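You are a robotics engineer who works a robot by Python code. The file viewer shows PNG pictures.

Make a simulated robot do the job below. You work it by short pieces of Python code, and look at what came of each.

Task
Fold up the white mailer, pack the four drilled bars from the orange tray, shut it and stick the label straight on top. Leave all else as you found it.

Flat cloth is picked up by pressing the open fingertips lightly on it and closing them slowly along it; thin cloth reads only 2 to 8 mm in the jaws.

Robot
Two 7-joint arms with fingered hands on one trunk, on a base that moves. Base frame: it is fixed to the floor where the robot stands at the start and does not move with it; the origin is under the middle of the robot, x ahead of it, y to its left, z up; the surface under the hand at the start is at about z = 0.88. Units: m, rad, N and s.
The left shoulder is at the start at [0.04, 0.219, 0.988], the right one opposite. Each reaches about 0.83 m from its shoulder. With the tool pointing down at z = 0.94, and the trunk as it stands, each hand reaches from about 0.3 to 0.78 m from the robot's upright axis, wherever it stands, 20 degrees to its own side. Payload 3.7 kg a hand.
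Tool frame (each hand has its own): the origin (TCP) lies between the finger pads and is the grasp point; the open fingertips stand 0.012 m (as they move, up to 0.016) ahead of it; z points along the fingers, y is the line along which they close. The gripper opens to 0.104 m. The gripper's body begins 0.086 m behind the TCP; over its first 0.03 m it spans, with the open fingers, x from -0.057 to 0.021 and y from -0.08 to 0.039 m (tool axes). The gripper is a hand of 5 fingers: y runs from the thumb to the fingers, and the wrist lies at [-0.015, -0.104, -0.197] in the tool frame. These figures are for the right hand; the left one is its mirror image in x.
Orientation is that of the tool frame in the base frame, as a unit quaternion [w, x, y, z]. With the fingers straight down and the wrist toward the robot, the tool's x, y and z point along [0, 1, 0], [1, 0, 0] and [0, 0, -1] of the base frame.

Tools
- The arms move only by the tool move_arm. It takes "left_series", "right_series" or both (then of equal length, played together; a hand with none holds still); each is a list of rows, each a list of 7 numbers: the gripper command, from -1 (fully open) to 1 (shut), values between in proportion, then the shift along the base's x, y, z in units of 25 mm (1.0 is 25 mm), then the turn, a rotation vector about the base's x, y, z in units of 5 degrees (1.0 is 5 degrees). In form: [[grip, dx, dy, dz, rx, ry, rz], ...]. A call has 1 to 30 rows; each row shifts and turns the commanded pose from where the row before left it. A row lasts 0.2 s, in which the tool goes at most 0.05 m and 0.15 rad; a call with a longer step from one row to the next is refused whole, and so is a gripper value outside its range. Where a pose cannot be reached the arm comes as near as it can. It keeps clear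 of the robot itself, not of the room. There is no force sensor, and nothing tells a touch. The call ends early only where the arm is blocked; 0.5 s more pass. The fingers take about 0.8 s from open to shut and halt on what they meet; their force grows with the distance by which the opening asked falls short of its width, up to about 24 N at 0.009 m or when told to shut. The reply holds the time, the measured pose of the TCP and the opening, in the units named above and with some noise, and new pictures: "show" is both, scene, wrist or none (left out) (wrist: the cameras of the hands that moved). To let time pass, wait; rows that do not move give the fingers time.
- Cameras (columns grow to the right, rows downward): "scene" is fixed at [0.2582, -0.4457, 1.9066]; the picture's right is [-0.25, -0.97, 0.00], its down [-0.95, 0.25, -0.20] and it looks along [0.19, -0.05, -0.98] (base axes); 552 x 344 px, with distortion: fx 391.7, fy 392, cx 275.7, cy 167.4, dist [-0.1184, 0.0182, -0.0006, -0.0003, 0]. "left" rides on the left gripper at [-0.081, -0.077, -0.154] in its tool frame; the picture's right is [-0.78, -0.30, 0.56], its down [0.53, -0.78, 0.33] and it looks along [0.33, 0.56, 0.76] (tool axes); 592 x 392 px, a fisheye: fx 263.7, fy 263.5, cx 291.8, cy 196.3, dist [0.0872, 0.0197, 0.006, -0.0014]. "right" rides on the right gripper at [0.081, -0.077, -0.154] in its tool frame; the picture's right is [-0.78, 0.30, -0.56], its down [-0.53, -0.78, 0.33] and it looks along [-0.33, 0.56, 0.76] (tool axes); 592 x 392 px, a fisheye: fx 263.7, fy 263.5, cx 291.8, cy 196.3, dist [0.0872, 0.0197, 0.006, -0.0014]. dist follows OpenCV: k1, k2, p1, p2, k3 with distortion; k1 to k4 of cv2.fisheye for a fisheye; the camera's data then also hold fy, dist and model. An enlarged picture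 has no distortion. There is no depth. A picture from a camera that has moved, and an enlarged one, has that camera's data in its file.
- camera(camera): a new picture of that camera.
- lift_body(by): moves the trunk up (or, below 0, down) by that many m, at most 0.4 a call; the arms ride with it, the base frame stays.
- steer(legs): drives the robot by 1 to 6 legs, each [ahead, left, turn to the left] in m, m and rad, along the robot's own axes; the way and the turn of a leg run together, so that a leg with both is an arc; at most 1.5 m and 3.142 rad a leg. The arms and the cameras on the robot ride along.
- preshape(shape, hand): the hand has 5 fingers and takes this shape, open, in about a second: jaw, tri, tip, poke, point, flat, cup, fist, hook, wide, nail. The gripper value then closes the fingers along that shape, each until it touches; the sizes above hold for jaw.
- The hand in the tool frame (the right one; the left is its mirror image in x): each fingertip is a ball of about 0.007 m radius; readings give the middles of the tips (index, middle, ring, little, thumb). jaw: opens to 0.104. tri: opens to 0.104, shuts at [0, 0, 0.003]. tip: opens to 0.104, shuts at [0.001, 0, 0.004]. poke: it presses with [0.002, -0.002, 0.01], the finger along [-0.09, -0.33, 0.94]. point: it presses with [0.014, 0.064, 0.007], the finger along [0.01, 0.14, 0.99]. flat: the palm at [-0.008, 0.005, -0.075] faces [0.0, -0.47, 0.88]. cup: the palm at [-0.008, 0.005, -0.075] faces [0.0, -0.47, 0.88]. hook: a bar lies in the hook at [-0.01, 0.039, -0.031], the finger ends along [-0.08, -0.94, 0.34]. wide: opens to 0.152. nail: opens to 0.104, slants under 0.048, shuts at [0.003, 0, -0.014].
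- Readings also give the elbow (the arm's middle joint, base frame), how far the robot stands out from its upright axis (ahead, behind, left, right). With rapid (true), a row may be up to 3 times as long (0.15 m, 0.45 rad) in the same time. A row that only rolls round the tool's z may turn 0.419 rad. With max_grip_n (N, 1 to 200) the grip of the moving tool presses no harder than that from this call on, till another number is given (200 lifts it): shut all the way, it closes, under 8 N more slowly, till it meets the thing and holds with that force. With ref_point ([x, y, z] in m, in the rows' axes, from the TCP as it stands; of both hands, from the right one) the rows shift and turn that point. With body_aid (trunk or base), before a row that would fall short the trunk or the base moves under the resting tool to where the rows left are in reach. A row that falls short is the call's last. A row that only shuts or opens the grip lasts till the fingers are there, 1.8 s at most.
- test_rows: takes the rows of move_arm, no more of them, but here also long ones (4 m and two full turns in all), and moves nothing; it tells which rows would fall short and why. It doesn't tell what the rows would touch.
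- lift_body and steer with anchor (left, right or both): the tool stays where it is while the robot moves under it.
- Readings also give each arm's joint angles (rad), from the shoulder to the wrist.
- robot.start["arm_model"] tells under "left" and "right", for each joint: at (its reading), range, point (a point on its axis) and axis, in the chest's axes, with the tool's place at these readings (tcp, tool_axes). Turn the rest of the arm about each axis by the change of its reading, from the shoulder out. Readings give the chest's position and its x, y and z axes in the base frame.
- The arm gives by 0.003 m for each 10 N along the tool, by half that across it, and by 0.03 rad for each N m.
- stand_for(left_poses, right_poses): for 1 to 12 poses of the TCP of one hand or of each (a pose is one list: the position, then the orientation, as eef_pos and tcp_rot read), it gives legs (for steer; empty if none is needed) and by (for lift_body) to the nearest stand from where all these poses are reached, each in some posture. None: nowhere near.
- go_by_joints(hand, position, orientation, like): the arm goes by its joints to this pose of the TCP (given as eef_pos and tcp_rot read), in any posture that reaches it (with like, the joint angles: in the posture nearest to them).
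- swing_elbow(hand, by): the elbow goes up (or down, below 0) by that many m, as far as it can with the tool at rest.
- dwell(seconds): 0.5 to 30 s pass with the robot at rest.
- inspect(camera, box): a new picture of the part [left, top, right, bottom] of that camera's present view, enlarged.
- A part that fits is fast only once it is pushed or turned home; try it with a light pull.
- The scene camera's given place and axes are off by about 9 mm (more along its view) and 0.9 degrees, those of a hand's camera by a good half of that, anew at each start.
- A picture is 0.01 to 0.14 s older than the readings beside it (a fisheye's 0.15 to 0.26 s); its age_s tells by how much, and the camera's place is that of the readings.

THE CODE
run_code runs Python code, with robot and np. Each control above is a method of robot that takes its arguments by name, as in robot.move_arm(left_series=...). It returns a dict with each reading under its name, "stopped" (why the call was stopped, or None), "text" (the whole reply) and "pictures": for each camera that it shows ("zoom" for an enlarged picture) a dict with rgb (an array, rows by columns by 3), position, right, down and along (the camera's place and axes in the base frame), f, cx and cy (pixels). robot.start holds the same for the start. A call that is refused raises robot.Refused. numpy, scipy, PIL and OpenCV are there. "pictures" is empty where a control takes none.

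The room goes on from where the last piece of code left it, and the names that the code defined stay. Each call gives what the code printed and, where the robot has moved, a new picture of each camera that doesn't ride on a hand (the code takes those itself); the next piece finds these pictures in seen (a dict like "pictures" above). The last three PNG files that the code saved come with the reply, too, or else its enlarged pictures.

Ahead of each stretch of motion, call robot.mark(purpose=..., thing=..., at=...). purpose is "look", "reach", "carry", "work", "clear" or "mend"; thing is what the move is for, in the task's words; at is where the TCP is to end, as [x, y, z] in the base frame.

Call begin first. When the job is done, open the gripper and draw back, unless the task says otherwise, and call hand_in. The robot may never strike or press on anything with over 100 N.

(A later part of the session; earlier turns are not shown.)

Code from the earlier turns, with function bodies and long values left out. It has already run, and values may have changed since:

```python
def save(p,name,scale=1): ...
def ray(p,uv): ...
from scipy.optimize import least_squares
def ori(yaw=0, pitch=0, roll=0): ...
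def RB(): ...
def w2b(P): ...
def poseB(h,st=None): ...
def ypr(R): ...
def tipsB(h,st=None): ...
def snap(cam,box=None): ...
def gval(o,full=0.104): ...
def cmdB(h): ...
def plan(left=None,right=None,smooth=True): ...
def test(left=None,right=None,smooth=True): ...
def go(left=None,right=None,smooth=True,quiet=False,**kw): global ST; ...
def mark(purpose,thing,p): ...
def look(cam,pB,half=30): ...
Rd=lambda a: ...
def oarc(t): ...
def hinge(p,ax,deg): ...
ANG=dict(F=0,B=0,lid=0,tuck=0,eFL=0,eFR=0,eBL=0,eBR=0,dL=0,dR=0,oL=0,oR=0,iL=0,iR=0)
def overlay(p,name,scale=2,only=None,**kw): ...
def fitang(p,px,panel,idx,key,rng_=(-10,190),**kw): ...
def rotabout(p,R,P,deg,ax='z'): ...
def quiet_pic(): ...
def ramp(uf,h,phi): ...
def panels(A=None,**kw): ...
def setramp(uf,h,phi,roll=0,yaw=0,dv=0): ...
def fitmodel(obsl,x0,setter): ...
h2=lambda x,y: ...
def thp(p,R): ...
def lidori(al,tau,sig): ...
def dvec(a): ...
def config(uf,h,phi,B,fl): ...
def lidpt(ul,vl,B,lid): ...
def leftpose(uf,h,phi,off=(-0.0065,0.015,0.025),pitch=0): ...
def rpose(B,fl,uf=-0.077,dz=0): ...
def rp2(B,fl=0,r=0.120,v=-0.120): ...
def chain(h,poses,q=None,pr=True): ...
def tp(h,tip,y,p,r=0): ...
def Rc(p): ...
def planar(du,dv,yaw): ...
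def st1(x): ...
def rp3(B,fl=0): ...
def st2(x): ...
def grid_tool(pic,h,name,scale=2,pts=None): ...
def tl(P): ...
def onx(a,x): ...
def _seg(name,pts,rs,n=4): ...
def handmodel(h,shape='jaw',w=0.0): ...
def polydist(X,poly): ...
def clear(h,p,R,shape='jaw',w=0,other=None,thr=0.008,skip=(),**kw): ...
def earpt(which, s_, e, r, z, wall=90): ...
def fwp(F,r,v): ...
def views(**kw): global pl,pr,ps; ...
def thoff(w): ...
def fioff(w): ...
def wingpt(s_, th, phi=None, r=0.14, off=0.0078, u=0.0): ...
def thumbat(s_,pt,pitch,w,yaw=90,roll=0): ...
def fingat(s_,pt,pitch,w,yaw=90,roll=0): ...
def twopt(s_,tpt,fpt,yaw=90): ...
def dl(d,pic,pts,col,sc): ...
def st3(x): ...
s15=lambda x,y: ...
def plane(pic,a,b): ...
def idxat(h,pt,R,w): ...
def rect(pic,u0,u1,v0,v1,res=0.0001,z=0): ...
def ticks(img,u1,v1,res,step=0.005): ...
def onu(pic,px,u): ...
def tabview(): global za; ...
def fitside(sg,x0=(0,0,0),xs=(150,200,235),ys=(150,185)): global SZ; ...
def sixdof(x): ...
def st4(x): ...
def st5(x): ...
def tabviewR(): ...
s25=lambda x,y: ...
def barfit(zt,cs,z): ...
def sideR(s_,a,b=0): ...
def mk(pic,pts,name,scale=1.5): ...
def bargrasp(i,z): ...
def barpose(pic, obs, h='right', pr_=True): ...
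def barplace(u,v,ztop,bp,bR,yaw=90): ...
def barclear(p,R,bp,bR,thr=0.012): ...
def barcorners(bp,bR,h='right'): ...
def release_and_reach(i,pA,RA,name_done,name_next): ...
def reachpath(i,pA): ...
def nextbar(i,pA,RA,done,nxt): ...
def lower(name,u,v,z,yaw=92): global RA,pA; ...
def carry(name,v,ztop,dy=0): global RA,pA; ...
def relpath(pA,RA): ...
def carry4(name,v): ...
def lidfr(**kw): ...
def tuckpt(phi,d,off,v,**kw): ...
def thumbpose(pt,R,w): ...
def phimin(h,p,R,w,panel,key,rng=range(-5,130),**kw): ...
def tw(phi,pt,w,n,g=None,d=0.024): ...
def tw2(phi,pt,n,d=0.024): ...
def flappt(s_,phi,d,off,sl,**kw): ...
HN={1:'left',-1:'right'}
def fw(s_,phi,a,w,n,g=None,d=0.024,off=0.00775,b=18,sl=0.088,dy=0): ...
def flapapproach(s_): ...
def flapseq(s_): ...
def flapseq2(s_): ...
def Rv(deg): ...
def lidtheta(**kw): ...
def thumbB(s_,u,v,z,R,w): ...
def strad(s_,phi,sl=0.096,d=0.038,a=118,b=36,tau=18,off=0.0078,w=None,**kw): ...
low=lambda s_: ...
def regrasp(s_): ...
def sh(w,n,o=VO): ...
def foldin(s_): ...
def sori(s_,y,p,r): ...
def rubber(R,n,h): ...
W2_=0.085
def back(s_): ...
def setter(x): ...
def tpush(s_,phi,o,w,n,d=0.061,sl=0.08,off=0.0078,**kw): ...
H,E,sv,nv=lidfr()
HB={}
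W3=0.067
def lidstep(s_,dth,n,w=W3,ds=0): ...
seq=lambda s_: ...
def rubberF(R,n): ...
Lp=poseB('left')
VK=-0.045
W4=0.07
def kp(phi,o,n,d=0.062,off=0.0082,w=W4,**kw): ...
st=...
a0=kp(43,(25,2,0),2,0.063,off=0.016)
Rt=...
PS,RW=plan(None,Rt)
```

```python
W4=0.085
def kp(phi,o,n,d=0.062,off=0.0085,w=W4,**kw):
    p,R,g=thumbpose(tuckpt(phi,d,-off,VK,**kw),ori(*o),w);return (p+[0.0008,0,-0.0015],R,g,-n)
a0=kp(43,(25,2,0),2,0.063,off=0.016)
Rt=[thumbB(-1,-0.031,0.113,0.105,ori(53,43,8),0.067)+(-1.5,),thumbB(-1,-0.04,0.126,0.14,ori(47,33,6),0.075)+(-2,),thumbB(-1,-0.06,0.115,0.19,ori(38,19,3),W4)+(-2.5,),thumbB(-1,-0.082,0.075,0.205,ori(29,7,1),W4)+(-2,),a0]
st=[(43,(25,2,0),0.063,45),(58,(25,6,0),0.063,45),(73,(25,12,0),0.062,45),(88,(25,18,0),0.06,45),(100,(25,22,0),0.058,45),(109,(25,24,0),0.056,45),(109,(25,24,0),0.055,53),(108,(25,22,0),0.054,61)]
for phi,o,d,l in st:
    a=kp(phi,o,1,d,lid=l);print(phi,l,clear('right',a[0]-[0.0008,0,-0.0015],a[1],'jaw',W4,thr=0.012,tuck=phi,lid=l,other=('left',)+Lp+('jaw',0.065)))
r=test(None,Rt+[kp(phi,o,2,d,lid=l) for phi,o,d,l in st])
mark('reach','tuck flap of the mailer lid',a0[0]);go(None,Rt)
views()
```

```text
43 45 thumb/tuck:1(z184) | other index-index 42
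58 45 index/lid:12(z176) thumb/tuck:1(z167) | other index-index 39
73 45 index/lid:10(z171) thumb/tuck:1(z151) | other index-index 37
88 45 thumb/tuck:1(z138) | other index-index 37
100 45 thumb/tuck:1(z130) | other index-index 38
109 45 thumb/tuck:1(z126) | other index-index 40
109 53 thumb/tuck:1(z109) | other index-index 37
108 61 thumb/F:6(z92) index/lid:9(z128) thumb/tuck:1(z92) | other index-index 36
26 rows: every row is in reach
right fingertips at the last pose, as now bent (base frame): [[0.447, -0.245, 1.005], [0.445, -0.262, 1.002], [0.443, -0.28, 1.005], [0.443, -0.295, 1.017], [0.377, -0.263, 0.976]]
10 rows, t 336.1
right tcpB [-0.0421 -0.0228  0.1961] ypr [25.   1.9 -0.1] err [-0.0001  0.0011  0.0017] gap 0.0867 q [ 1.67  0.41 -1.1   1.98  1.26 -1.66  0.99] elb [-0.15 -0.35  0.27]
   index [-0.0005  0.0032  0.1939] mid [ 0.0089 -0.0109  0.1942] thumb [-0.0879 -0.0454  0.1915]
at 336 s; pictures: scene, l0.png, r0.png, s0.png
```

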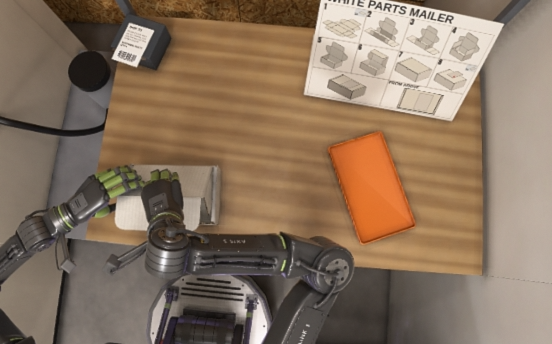

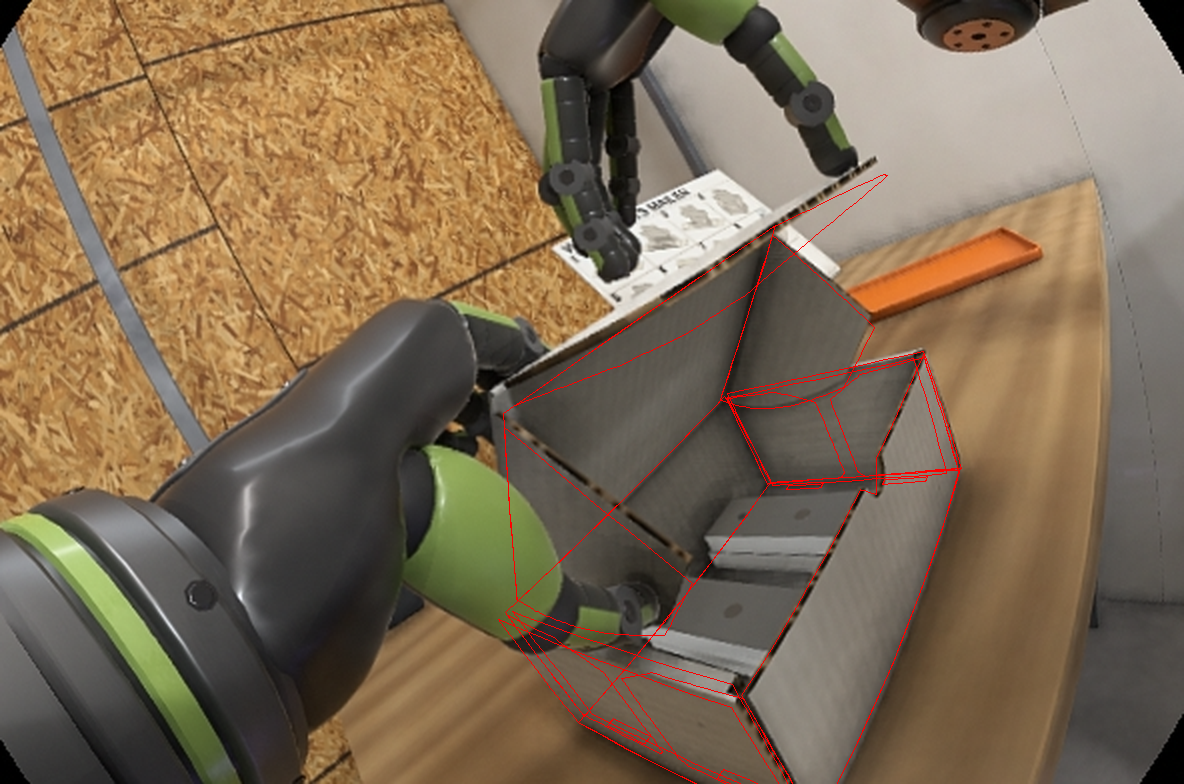

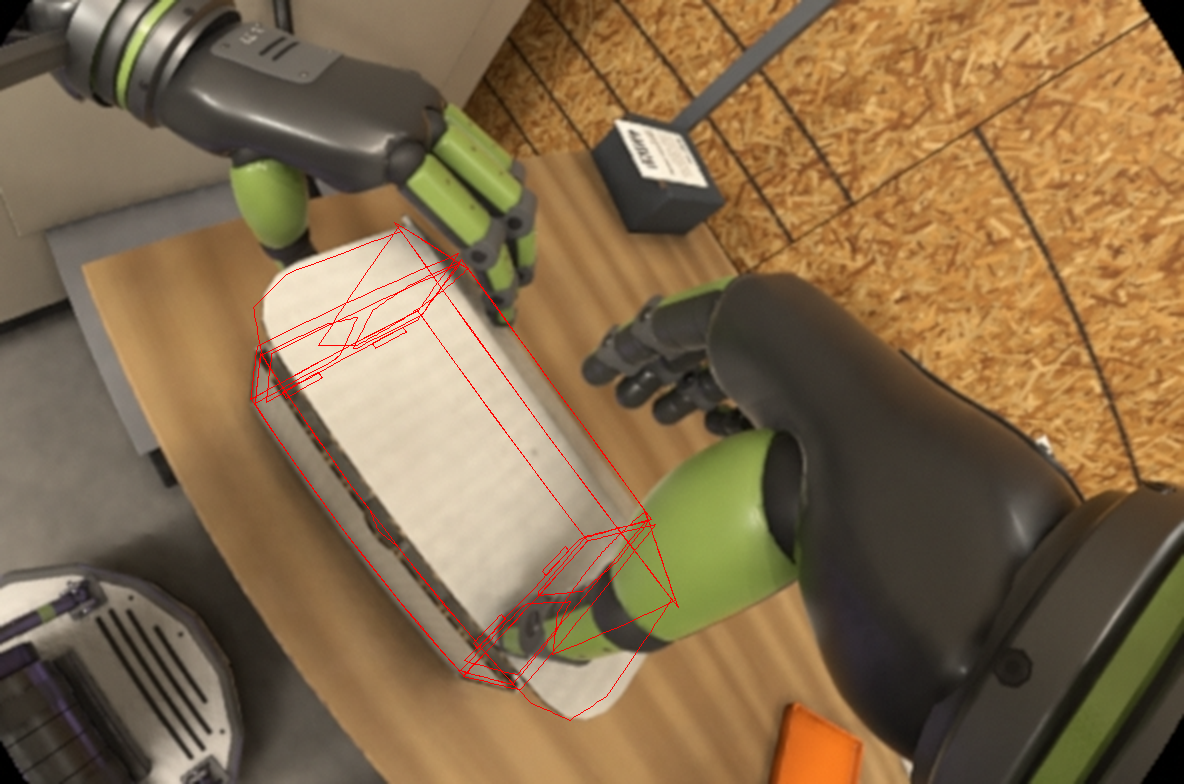

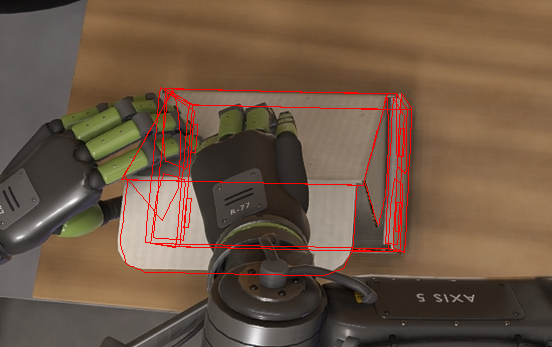

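```python
mark('work','tuck flap of the mailer lid (turn it in)',kp(109,(25,24,0),1,0.056,lid=45)[0])
go(None,[kp(50,(25,4,0),1.5,0.062,lid=44),kp(65,(25,9,0),1.75,0.062,lid=44.5),kp(80,(25,15,0),1.75,0.061,lid=45)])
pl=snap('left');overlay(pl,'a.png',2,tuck=80);pr=snap('right');overlay(pr,'b.png',2,tuck=80)
```

```text
5 rows, t 337.6
right tcpB [-0.0379 -0.0234  0.1607] ypr [24.9 14.8 -0.4] err [-0.0014  0.0015  0.0014] gap 0.0831 q [ 1.54  0.51 -1.16  2.2   0.96 -1.52  1.09] elb [-0.16 -0.38  0.23]
   index [0.0031 0.0023 0.1694] mid [ 0.0124 -0.0119  0.1704] thumb [-0.0816 -0.045   0.1448]
at 338 s; pictures: scene, a.png, b.png
```

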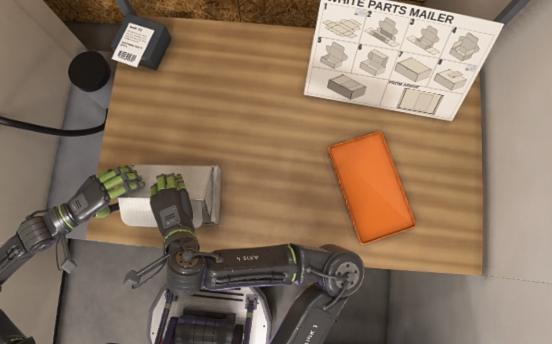

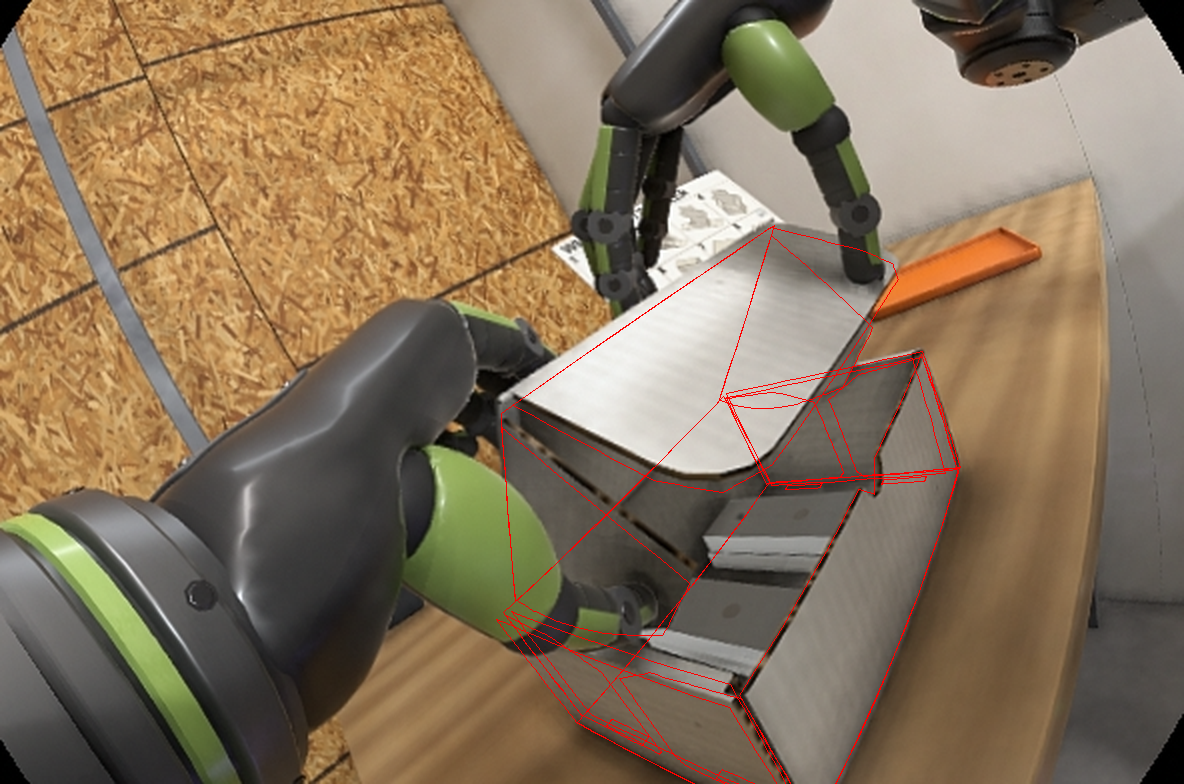

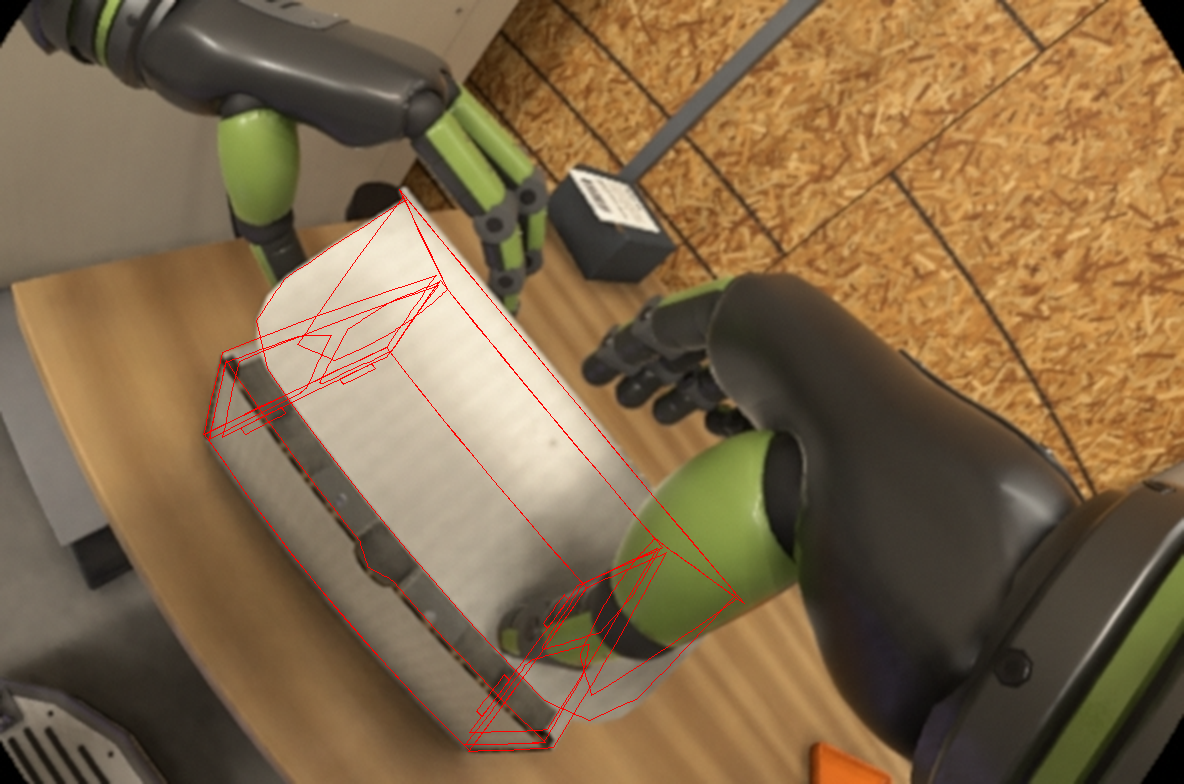

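```python
def lidpt(sl,v,off=0.0082,**kw):
    H,E,s,n=lidfr(**kw);return H+sl*s-off*n+[0,v,0]
pL,RL,gL=cmdB('left');IL=pL+RL@np.array((-0.006,0.007+W3/2,0.004));print(IL,lidpt(0.098,0.05,lid=44.5))
DL=IL-lidpt(0.098,0.05,lid=44.5)
def lp(l,o,n,sl=0.098,v=0.05,w=W3):
    p,R,g=idxat('left',lidpt(sl,v,lid=l)+DL,ori(*o),w);return (p,R,g,-n)
Lw=[(pL,RL,gL,-2),lp(44.5,(-59,34,-6),2),lp(50,(-62,29,-5),1.5),lp(55,(-64,26,-4),1.5)]
Rw=[kp(94,(25,20,0),2,0.059,lid=45),kp(106,(25,23,0),2,0.056,lid=45),kp(107,(25,23,0),1.5,0.055,lid=50),kp(107,(25,23,0),1.5,0.054,lid=55)]
for a,l in zip(Lw,(44.5,44.5,50,55)): print(clear('left',a[0],a[1],'jaw',W3,thr=0.012,lid=l,dL=88,tuck=107))
r=test(Lw,Rw)
go(Lw,Rw)
ANG.update(lid=55,tuck=107,dL=88)
zl=look('left',(-0.065,0.03,0.085),70);overlay(zl,'a.png',1.5);zr=look('right',(-0.065,0.0,0.085),80);save(zr,'b.png',1.5);save(zl,'c.png',1.5)
```

```text
[0.0066 0.0501 0.1523] [0.0064 0.05   0.154 ]
index/lid:-1(z152) middle/lid:7(z150) index/tuck:7(z188) thumb/dL:-7(z98) thumb/iL:10(z95)
index/lid:-1(z152) middle/lid:8(z151) thumb/dL:3(z107)
index/lid:-1(z146) middle/lid:8(z144) thumb/dL:8(z107)
index/lid:-1(z140) middle/lid:7(z138) thumb/dL:12(z104)
7 rows: every row is in reach
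left fingertips at the last pose, as now bent (base frame): [[0.451, -0.189, 1.021], [0.468, -0.187, 1.021], [0.483, -0.183, 1.024], [0.498, -0.177, 1.034], [0.441, -0.116, 0.986]]
right fingertips at the last pose, as now bent (base frame): [[0.459, -0.243, 1.026], [0.463, -0.26, 1.026], [0.464, -0.277, 1.03], [0.46, -0.293, 1.043], [0.369, -0.264, 0.988]]
7 rows, t 339.5
left tcpB [-0.0178  0.0858  0.1256] ypr [-64.1  26.4  -3.8] err [ 0.0005 -0.0008  0.0006] gap 0.0677 q [ 0.92  1.   -0.65  2.1   1.62 -0.94 -0.11] elb [-0.24  0.47  0.13]
   index [-0.0045  0.0477  0.1412] mid [0.0099 0.057  0.1396] thumb [-0.035   0.1173  0.1045]
right tcpB [-0.027  -0.0231  0.1296] ypr [25.2 22.8  0.1] err [-0.0032  0.003   0.0024] gap 0.0861 q [ 1.4   0.57 -1.22  2.29  0.69 -1.4   1.12] elb [-0.18 -0.39  0.19]
   index [0.0124 0.002  0.1449] mid [ 0.0216 -0.0122  0.1461] thumb [-0.0671 -0.0421  0.1071]
at 339 s; pictures: scene, a.png, b.png, c.png
```

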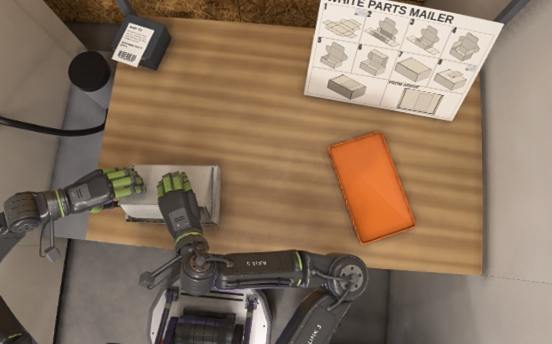

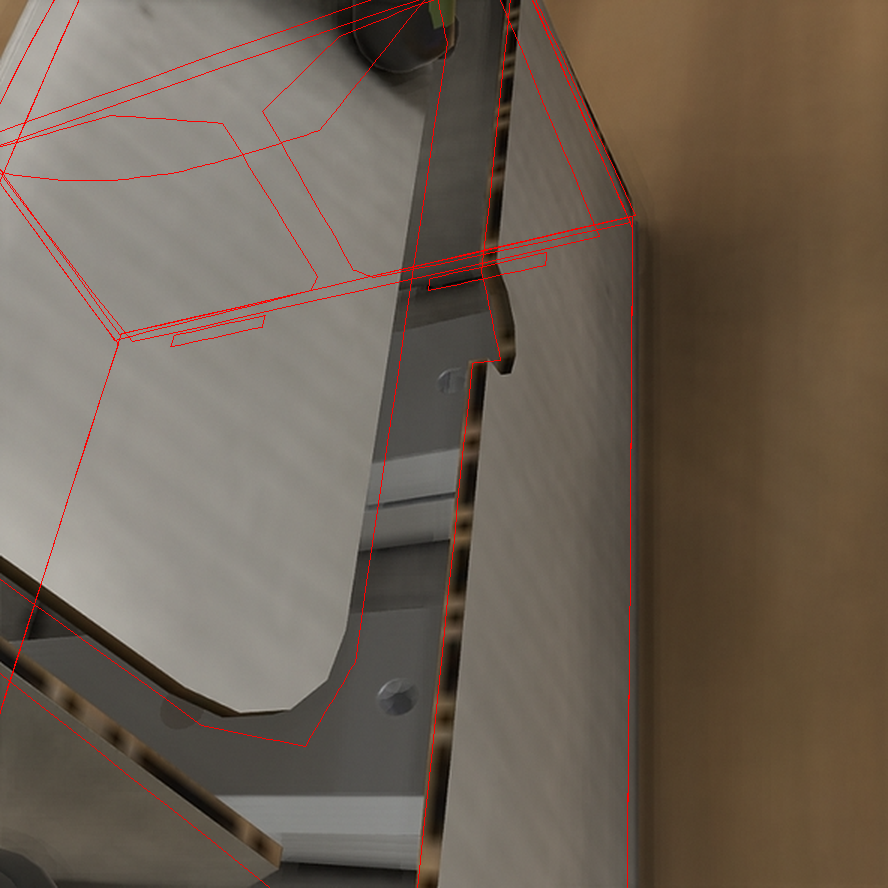

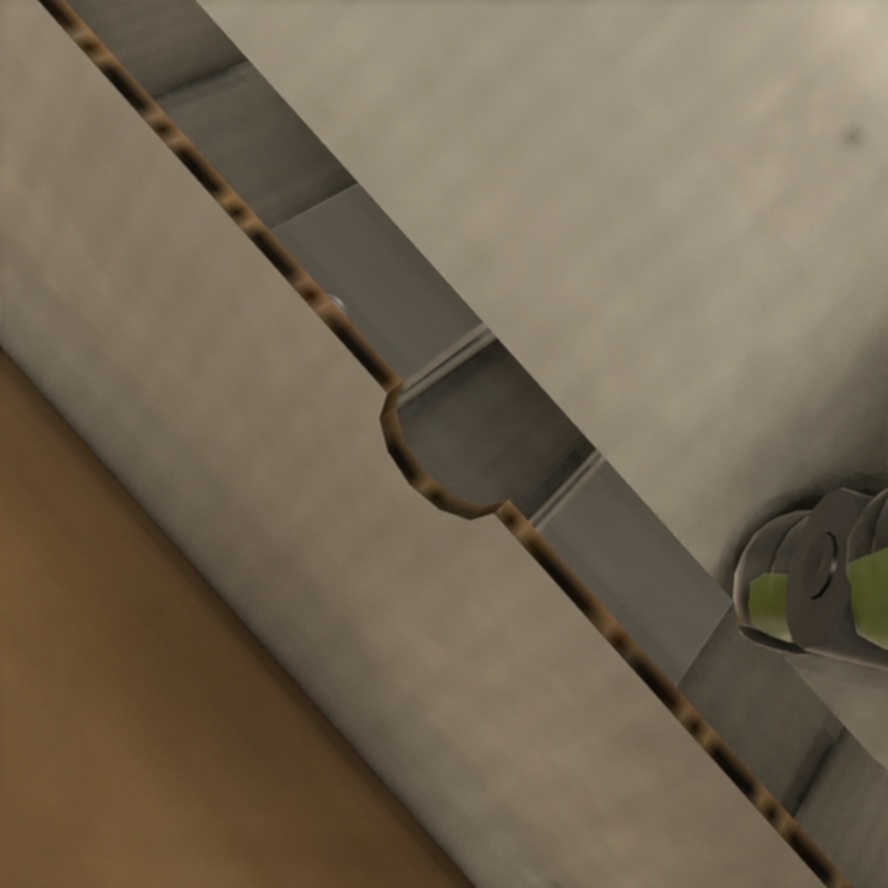

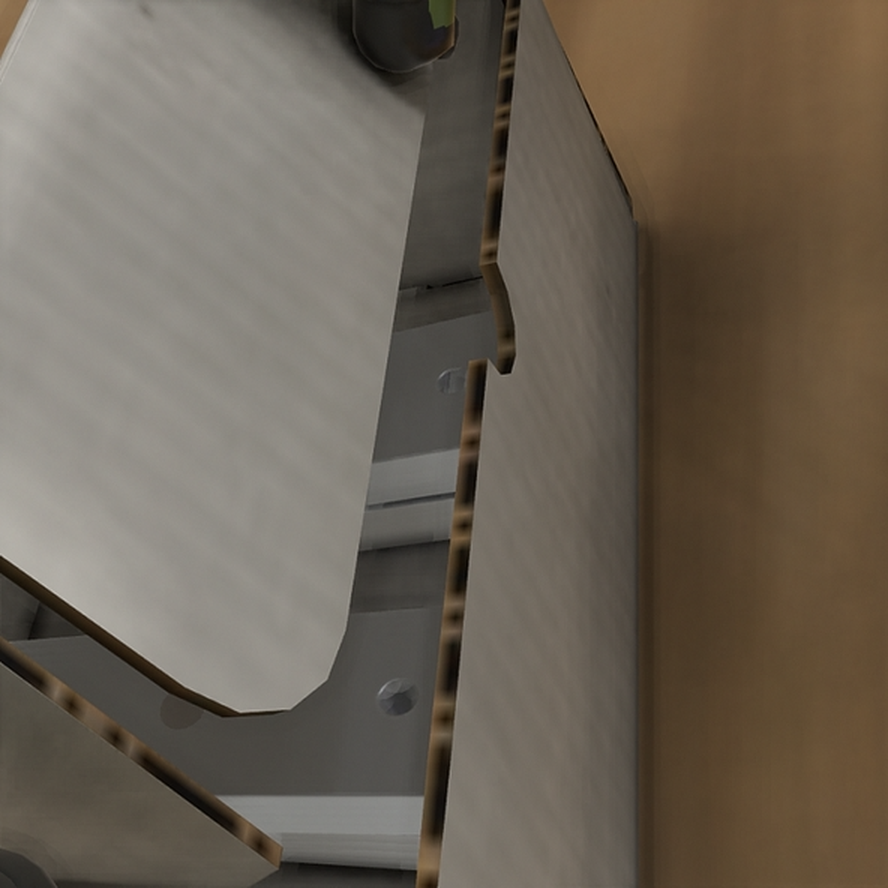

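```python
def lined(pic,px,A,B):
    o=w2b(pic['position']);d=RB().T@ray(pic,px)[0];n=np.cross(d,B-A);n/=np.linalg.norm(n);return (A-o)@n
def rs(x):
    P=panels(lid=x[0],tuck=x[1])['tuck'];return [lined(p_,s15(*px),P[4],P[5])*1e3 for p_,px in [(zl,(424,115)),(zl,(360,540)),(zr,(357,183)),(zr,(730,600)),(zr,(197,0))]]
s=least_squares(rs,[55,107.]);print(s.x,s.fun.round(2));P=panels(lid=s.x[0],tuck=s.x[1]);print(P['tuck'][[0,4]],P['F'][2])
def rs2(x):
    return [lined(p_,s15(*px),np.array((x[0],-0.1,x[1])),np.array((x[0],0.1,x[1])))*1e3 for p_,px in [(zl,(505,0)),(zl,(418,880)),(zr,(50,0)),(zr,(843,880))]]
s2=least_squares(rs2,[-0.07,0.078]);print(s2.x,s2.fun.round(2))
T=tipsB('right')[4];H_,E_,_,_=lidfr(lid=s.x[0]);print(np.linalg.norm((T-E_)[[0,2]]))
```

```text
[ 58.0099 112.5641] [ 0.19 -0.19 -0.13 -0.11  0.24]
[[-0.0444 -0.0925  0.1493]
 [-0.0562  0.07    0.0773]] [-0.0709  0.1055  0.0781]
[-0.0626  0.0611] [-0.52  0.48  0.57 -0.53]
0.04795978346666099
at 339 s; pictures: none, as the robot has not moved
```

```python
zs=look('scene',(-0.062,0.055,0.085),14);save(zs,'a.png',2.5);overlay(zs,'b.png',2.5,lid=54,tuck=105,only=('tuck','F','lid','iL','oL'));print(w2b(zs['position']))
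```

```text
[-0.1202 -0.2494  1.0153]
at 339 s; pictures: a.png, b.png
```

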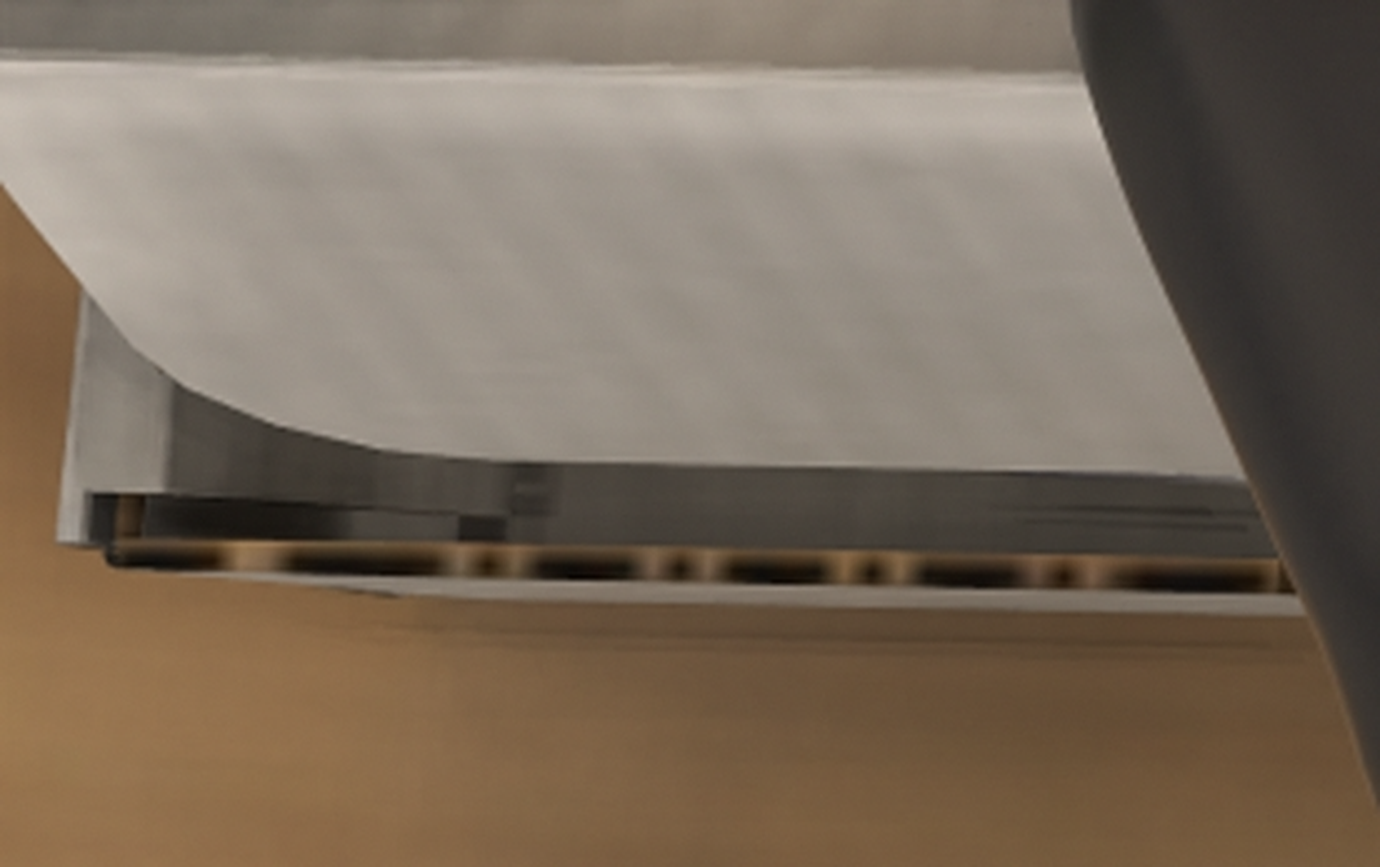

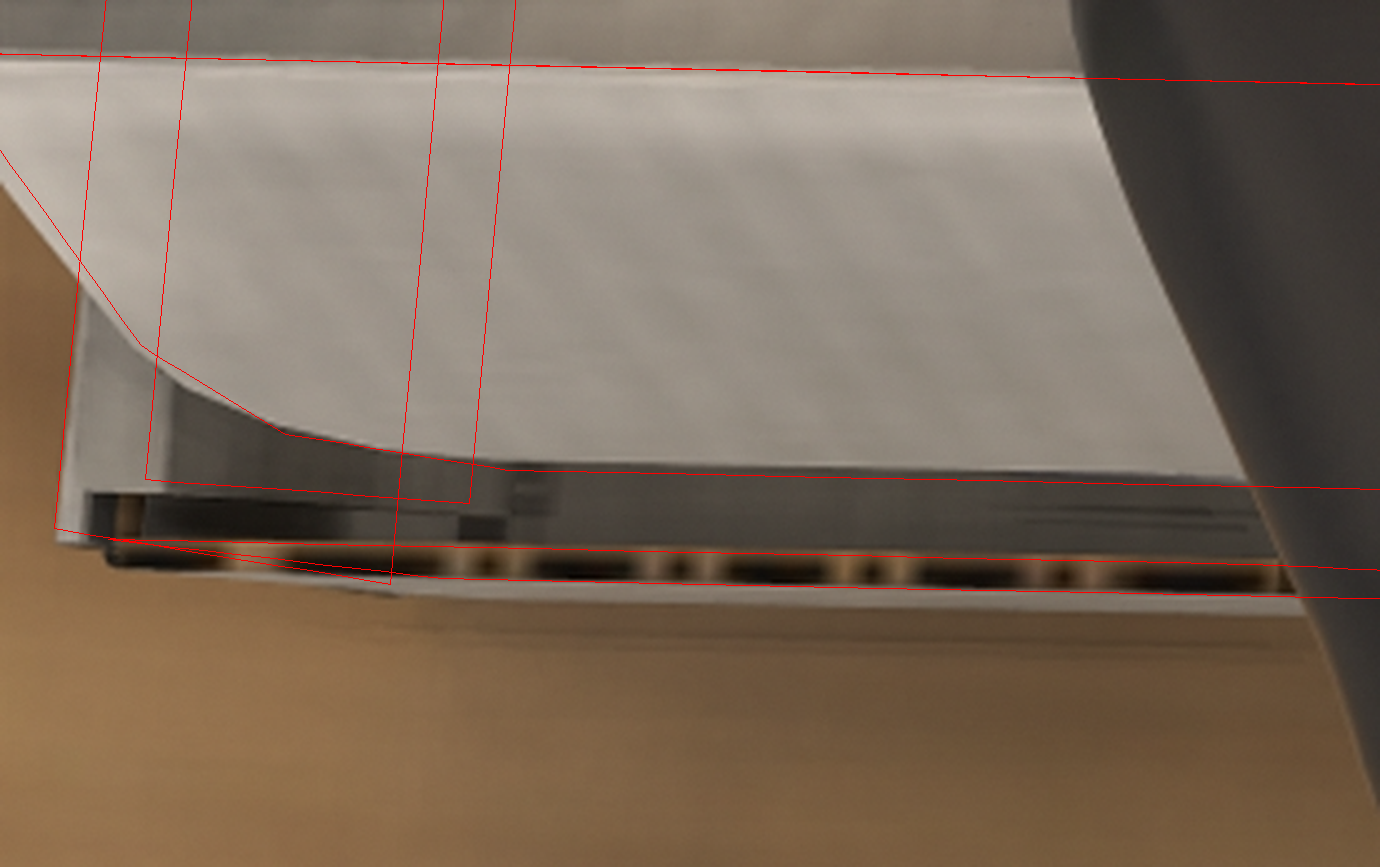

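```python
pR,RR,gR=cmdB('right')
Rw=[(pR+[-0.0005,0,-0.007],RR,gR,-1.5),(pR+[-0.001,0,-0.0135],RR,gR,-1.5)]
Lw=[lp(59,(-65,25,-4),1.5),lp(63.5,(-66,24,-3),1.5)]
mark('work','lid of the mailer (tuck inside the front wall)',Rw[-1][0])
go(Lw,Rw)
zl=look('left',(-0.065,0.03,0.085),70);overlay(zl,'a.png',1.5,lid=62.5,tuck=105,only=('tuck','F'));zr=look('right',(-0.065,0.0,0.085),80);save(zr,'b.png',1.5)
zs=look('scene',(-0.062,0.055,0.085),14);save(zs,'c.png',2)
```

```text
3 rows, t 340.5
left tcpB [-0.024   0.0868  0.1181] ypr [-65.9  24.3  -3.1] err [ 0.0014 -0.0007  0.0035] gap 0.0678 q [ 0.92  0.99 -0.66  2.1   1.63 -0.98 -0.15] elb [-0.24  0.47  0.13]
   index [-0.012   0.0477  0.1323] mid [0.0027 0.0566 0.1309] thumb [-0.0402  0.1197  0.0983]
right tcpB [-0.0263 -0.023   0.114 ] ypr [25.2 22.7  0.2] err [-0.0015  0.003   0.0003] gap 0.0848 q [ 1.36  0.58 -1.24  2.3   0.64 -1.39  1.13] elb [-0.18 -0.39  0.18]
   index [0.0131 0.0021 0.1293] mid [ 0.0224 -0.0122  0.1304] thumb [-0.0682 -0.041   0.0914]
at 340 s; pictures: scene, a.png, b.png, c.png
```

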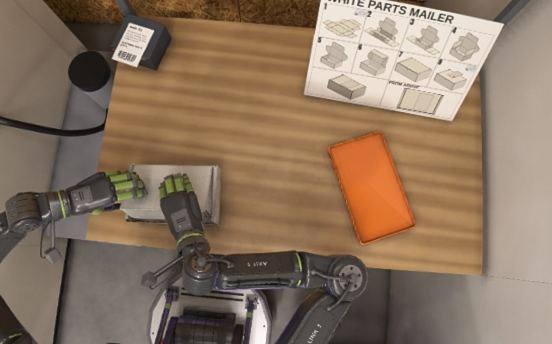

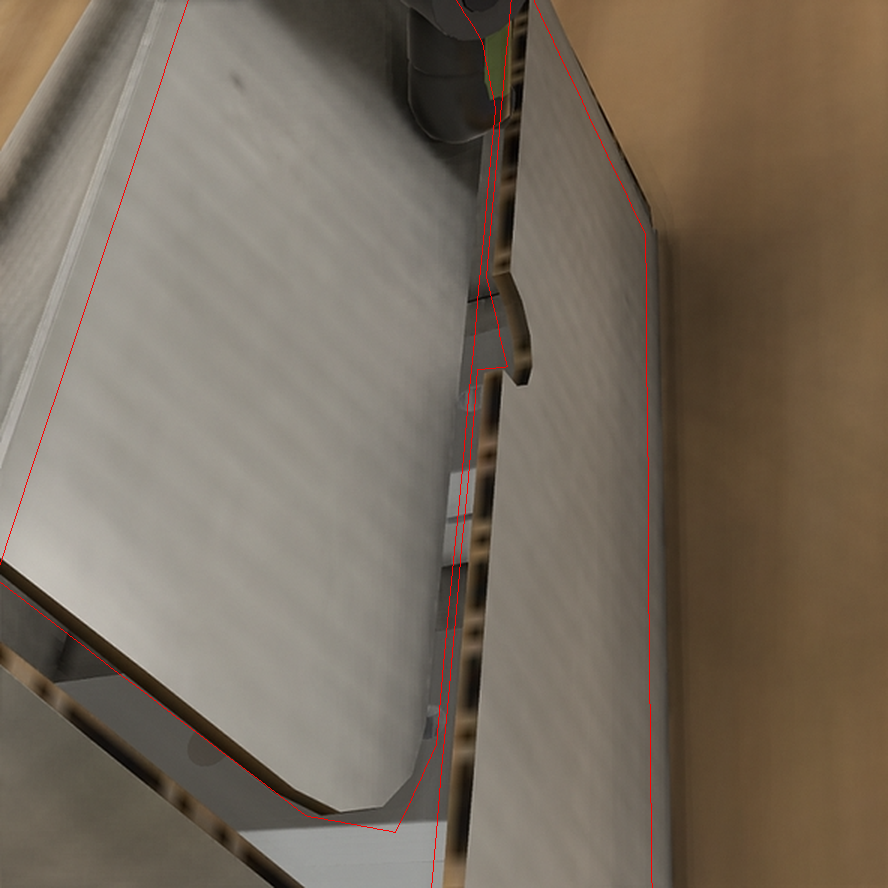

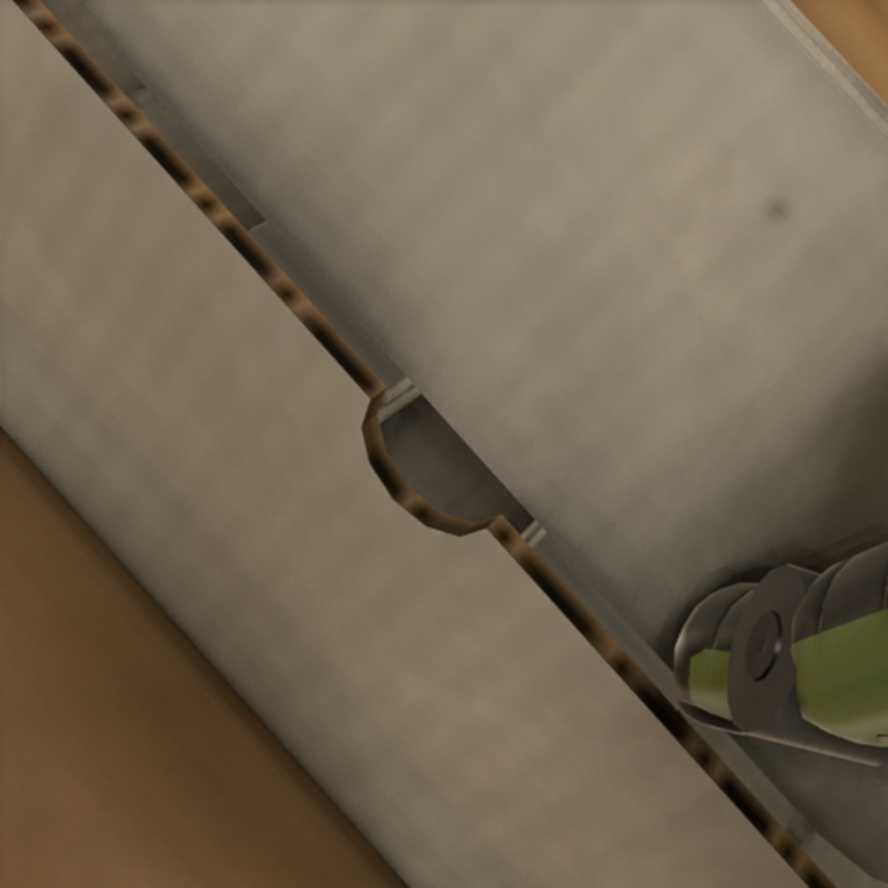

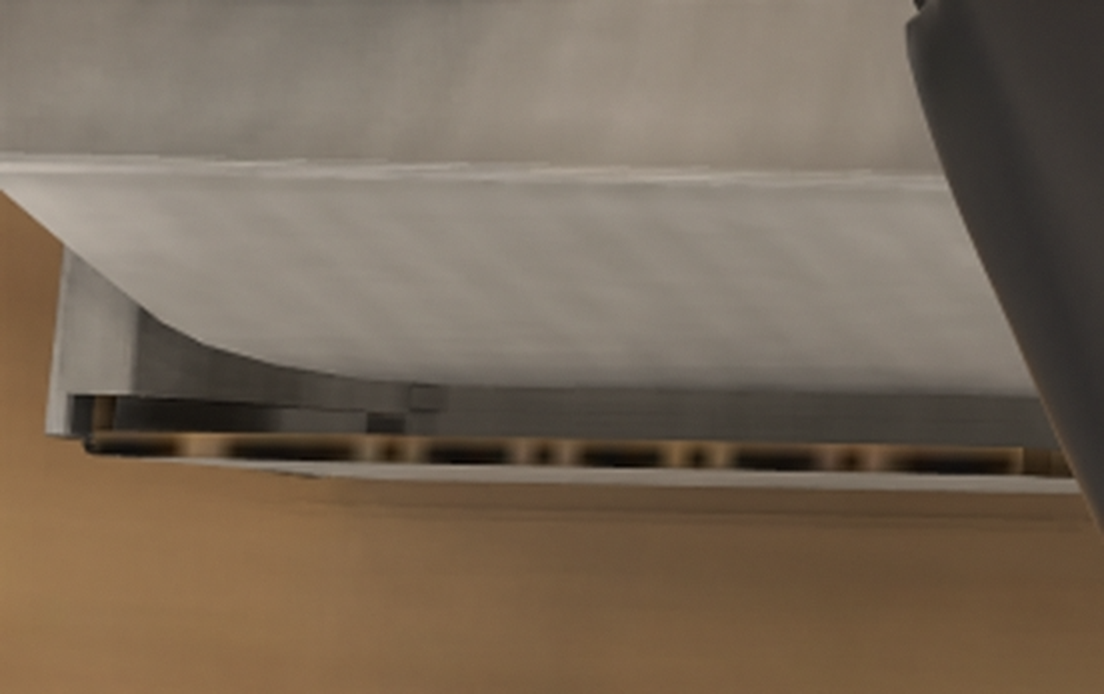

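```python
pR,RR,gR=cmdB('right')
Rw=[(pR+[0,0,0.0005],RR,gR,-2),(pR+[-0.012,-0.002,0.008],RR,gR,-1.5),(pR+[-0.018,-0.03,0.05],ori(32,20,2),gR,-2.5),(np.array((-0.04,-0.13,0.19)),ori(45,18,8),gval(0.07),-4)]
Lw=[lp(70,(-68,24,-2),2,w=0.072),lp(76,(-69,24,-2),2,w=0.08,sl=0.1),lp(84,(-70,24,-1),3,w=0.08,sl=0.1),lp(90.5,(-70,24,-1),3,w=0.08,sl=0.1)]
for a,l,w in zip(Lw,(69,75,83,90),(0.072,0.08,0.08,0.08)): print(a[0],clear('left',a[0],a[1],'jaw',w,thr=0.012,lid=l,dL=88,tuck=95))
r=test(Lw,Rw)
mark('work','lid of the mailer (press it shut)',Lw[-1][0])
go(Lw,Rw)
ANG.update(lid=90,tuck=88)
views()
```

```text
[-0.03    0.0901  0.1038] index/lid:-3(z118) middle/lid:2(z117) ring/lid:11(z121) thumb/oL:9(z83)
[-0.0364  0.0937  0.0931] index/lid:-3(z109) middle/lid:1(z108) ring/lid:8(z112)
[-0.0389  0.094   0.0796] index/lid:-3(z95) middle/lid:-1(z95) ring/lid:4(z99)
[-0.0403  0.094   0.0684] index/lid:-2(z84) middle/lid:-2(z84) ring/lid:1(z87)
10 rows: every row is in reach
left fingertips at the last pose, as now bent (base frame): [[0.427, -0.179, 0.964], [0.444, -0.176, 0.963], [0.46, -0.174, 0.967], [0.475, -0.17, 0.979], [0.427, -0.103, 0.931]]
right fingertips at the last pose, as now bent (base frame): [[0.41, -0.325, 1.085], [0.419, -0.339, 1.083], [0.426, -0.355, 1.084], [0.429, -0.373, 1.096], [0.327, -0.373, 1.055]]
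10 rows, t 343.0
left tcpB [-0.0402  0.094   0.0703] ypr [-70.   24.3  -0.8] err [0.0002 0.0001 0.0019] gap 0.0801 q [ 0.75  1.04 -0.65  2.13  1.66 -0.88 -0.35] elb [-0.27  0.48  0.12]
   index [-0.031   0.0515  0.0846] mid [-0.0139  0.0556  0.0868] thumb [-0.055   0.1339  0.0479]
right tcpB [-0.0408 -0.1299  0.1911] ypr [44.9 17.9  7.8] err [-0.0008  0.0001  0.0011] gap 0.0669 q [ 1.39  0.98 -0.92  2.11  1.57 -1.1   0.36] elb [-0.27 -0.48  0.21]
   index [-0.0161 -0.0989  0.2003] mid [-0.0033 -0.1094  0.1986] thumb [-0.0678 -0.1534  0.1767]
at 343 s; pictures: scene, l0.png, r0.png, s0.png
```

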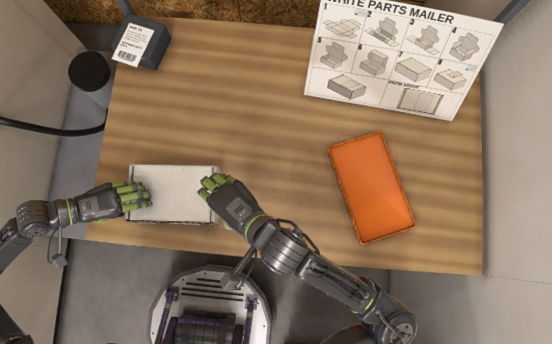

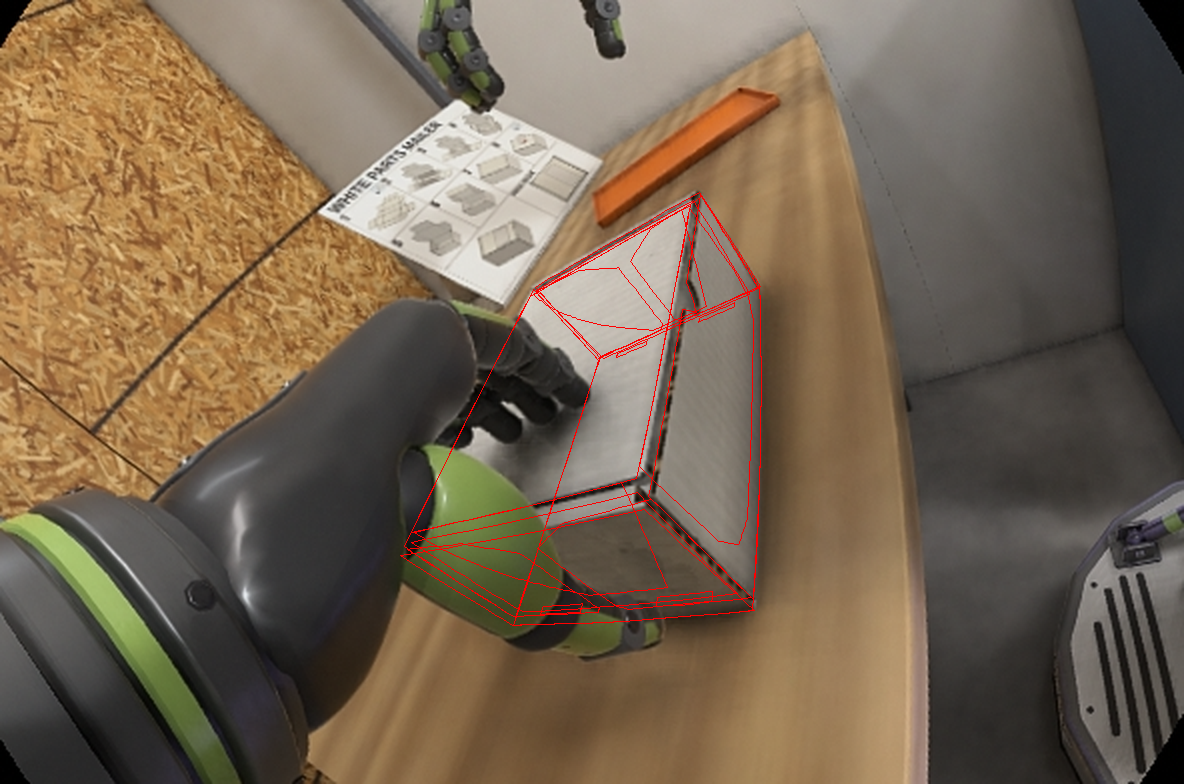

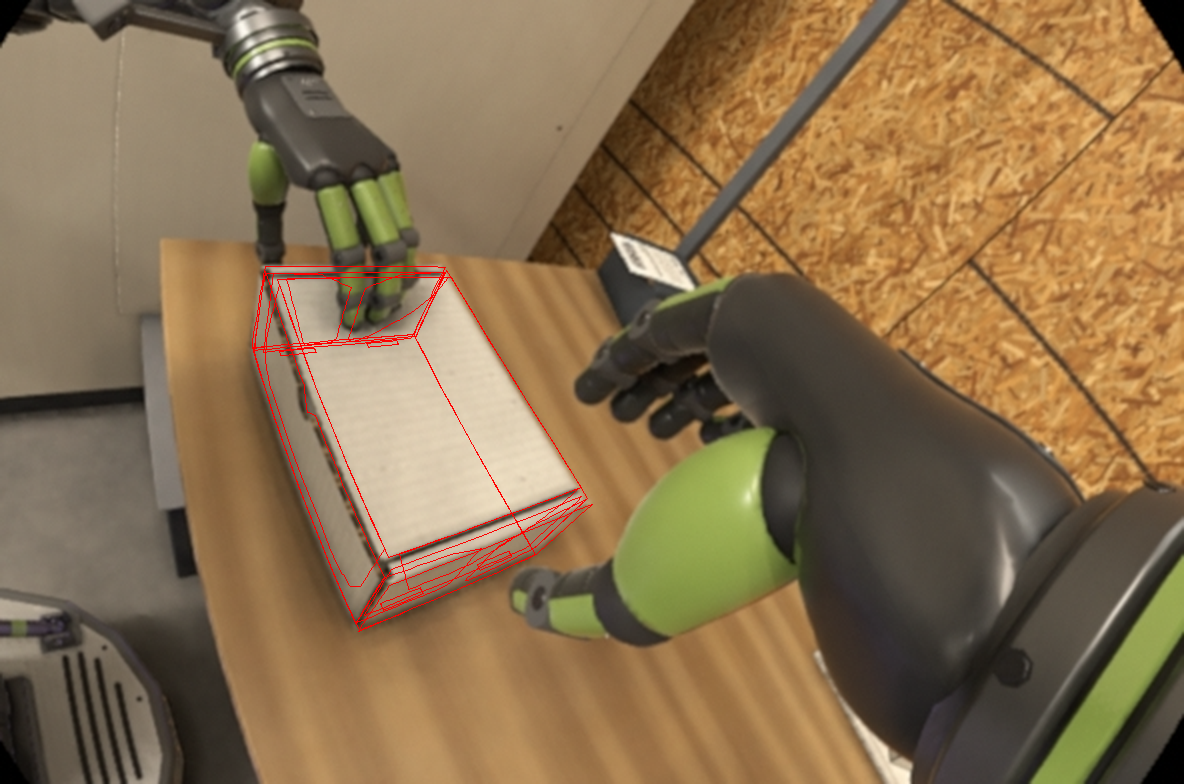

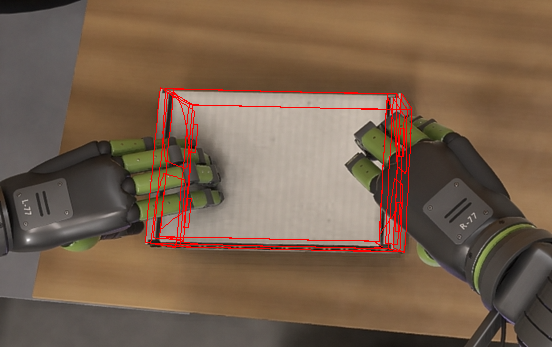

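```python
zl=look('left',(-0.062,0.095,0.078),25);save(zl,'a.png',1.5)
zc=snap('scene',[385,50,465,122]);save(zc,'b.png',2.5)
zr=look('right',(-0.062,-0.095,0.078),25);save(zr,'c.png',1.5)
```

```text
at 343 s; pictures: a.png, b.png, c.png
```

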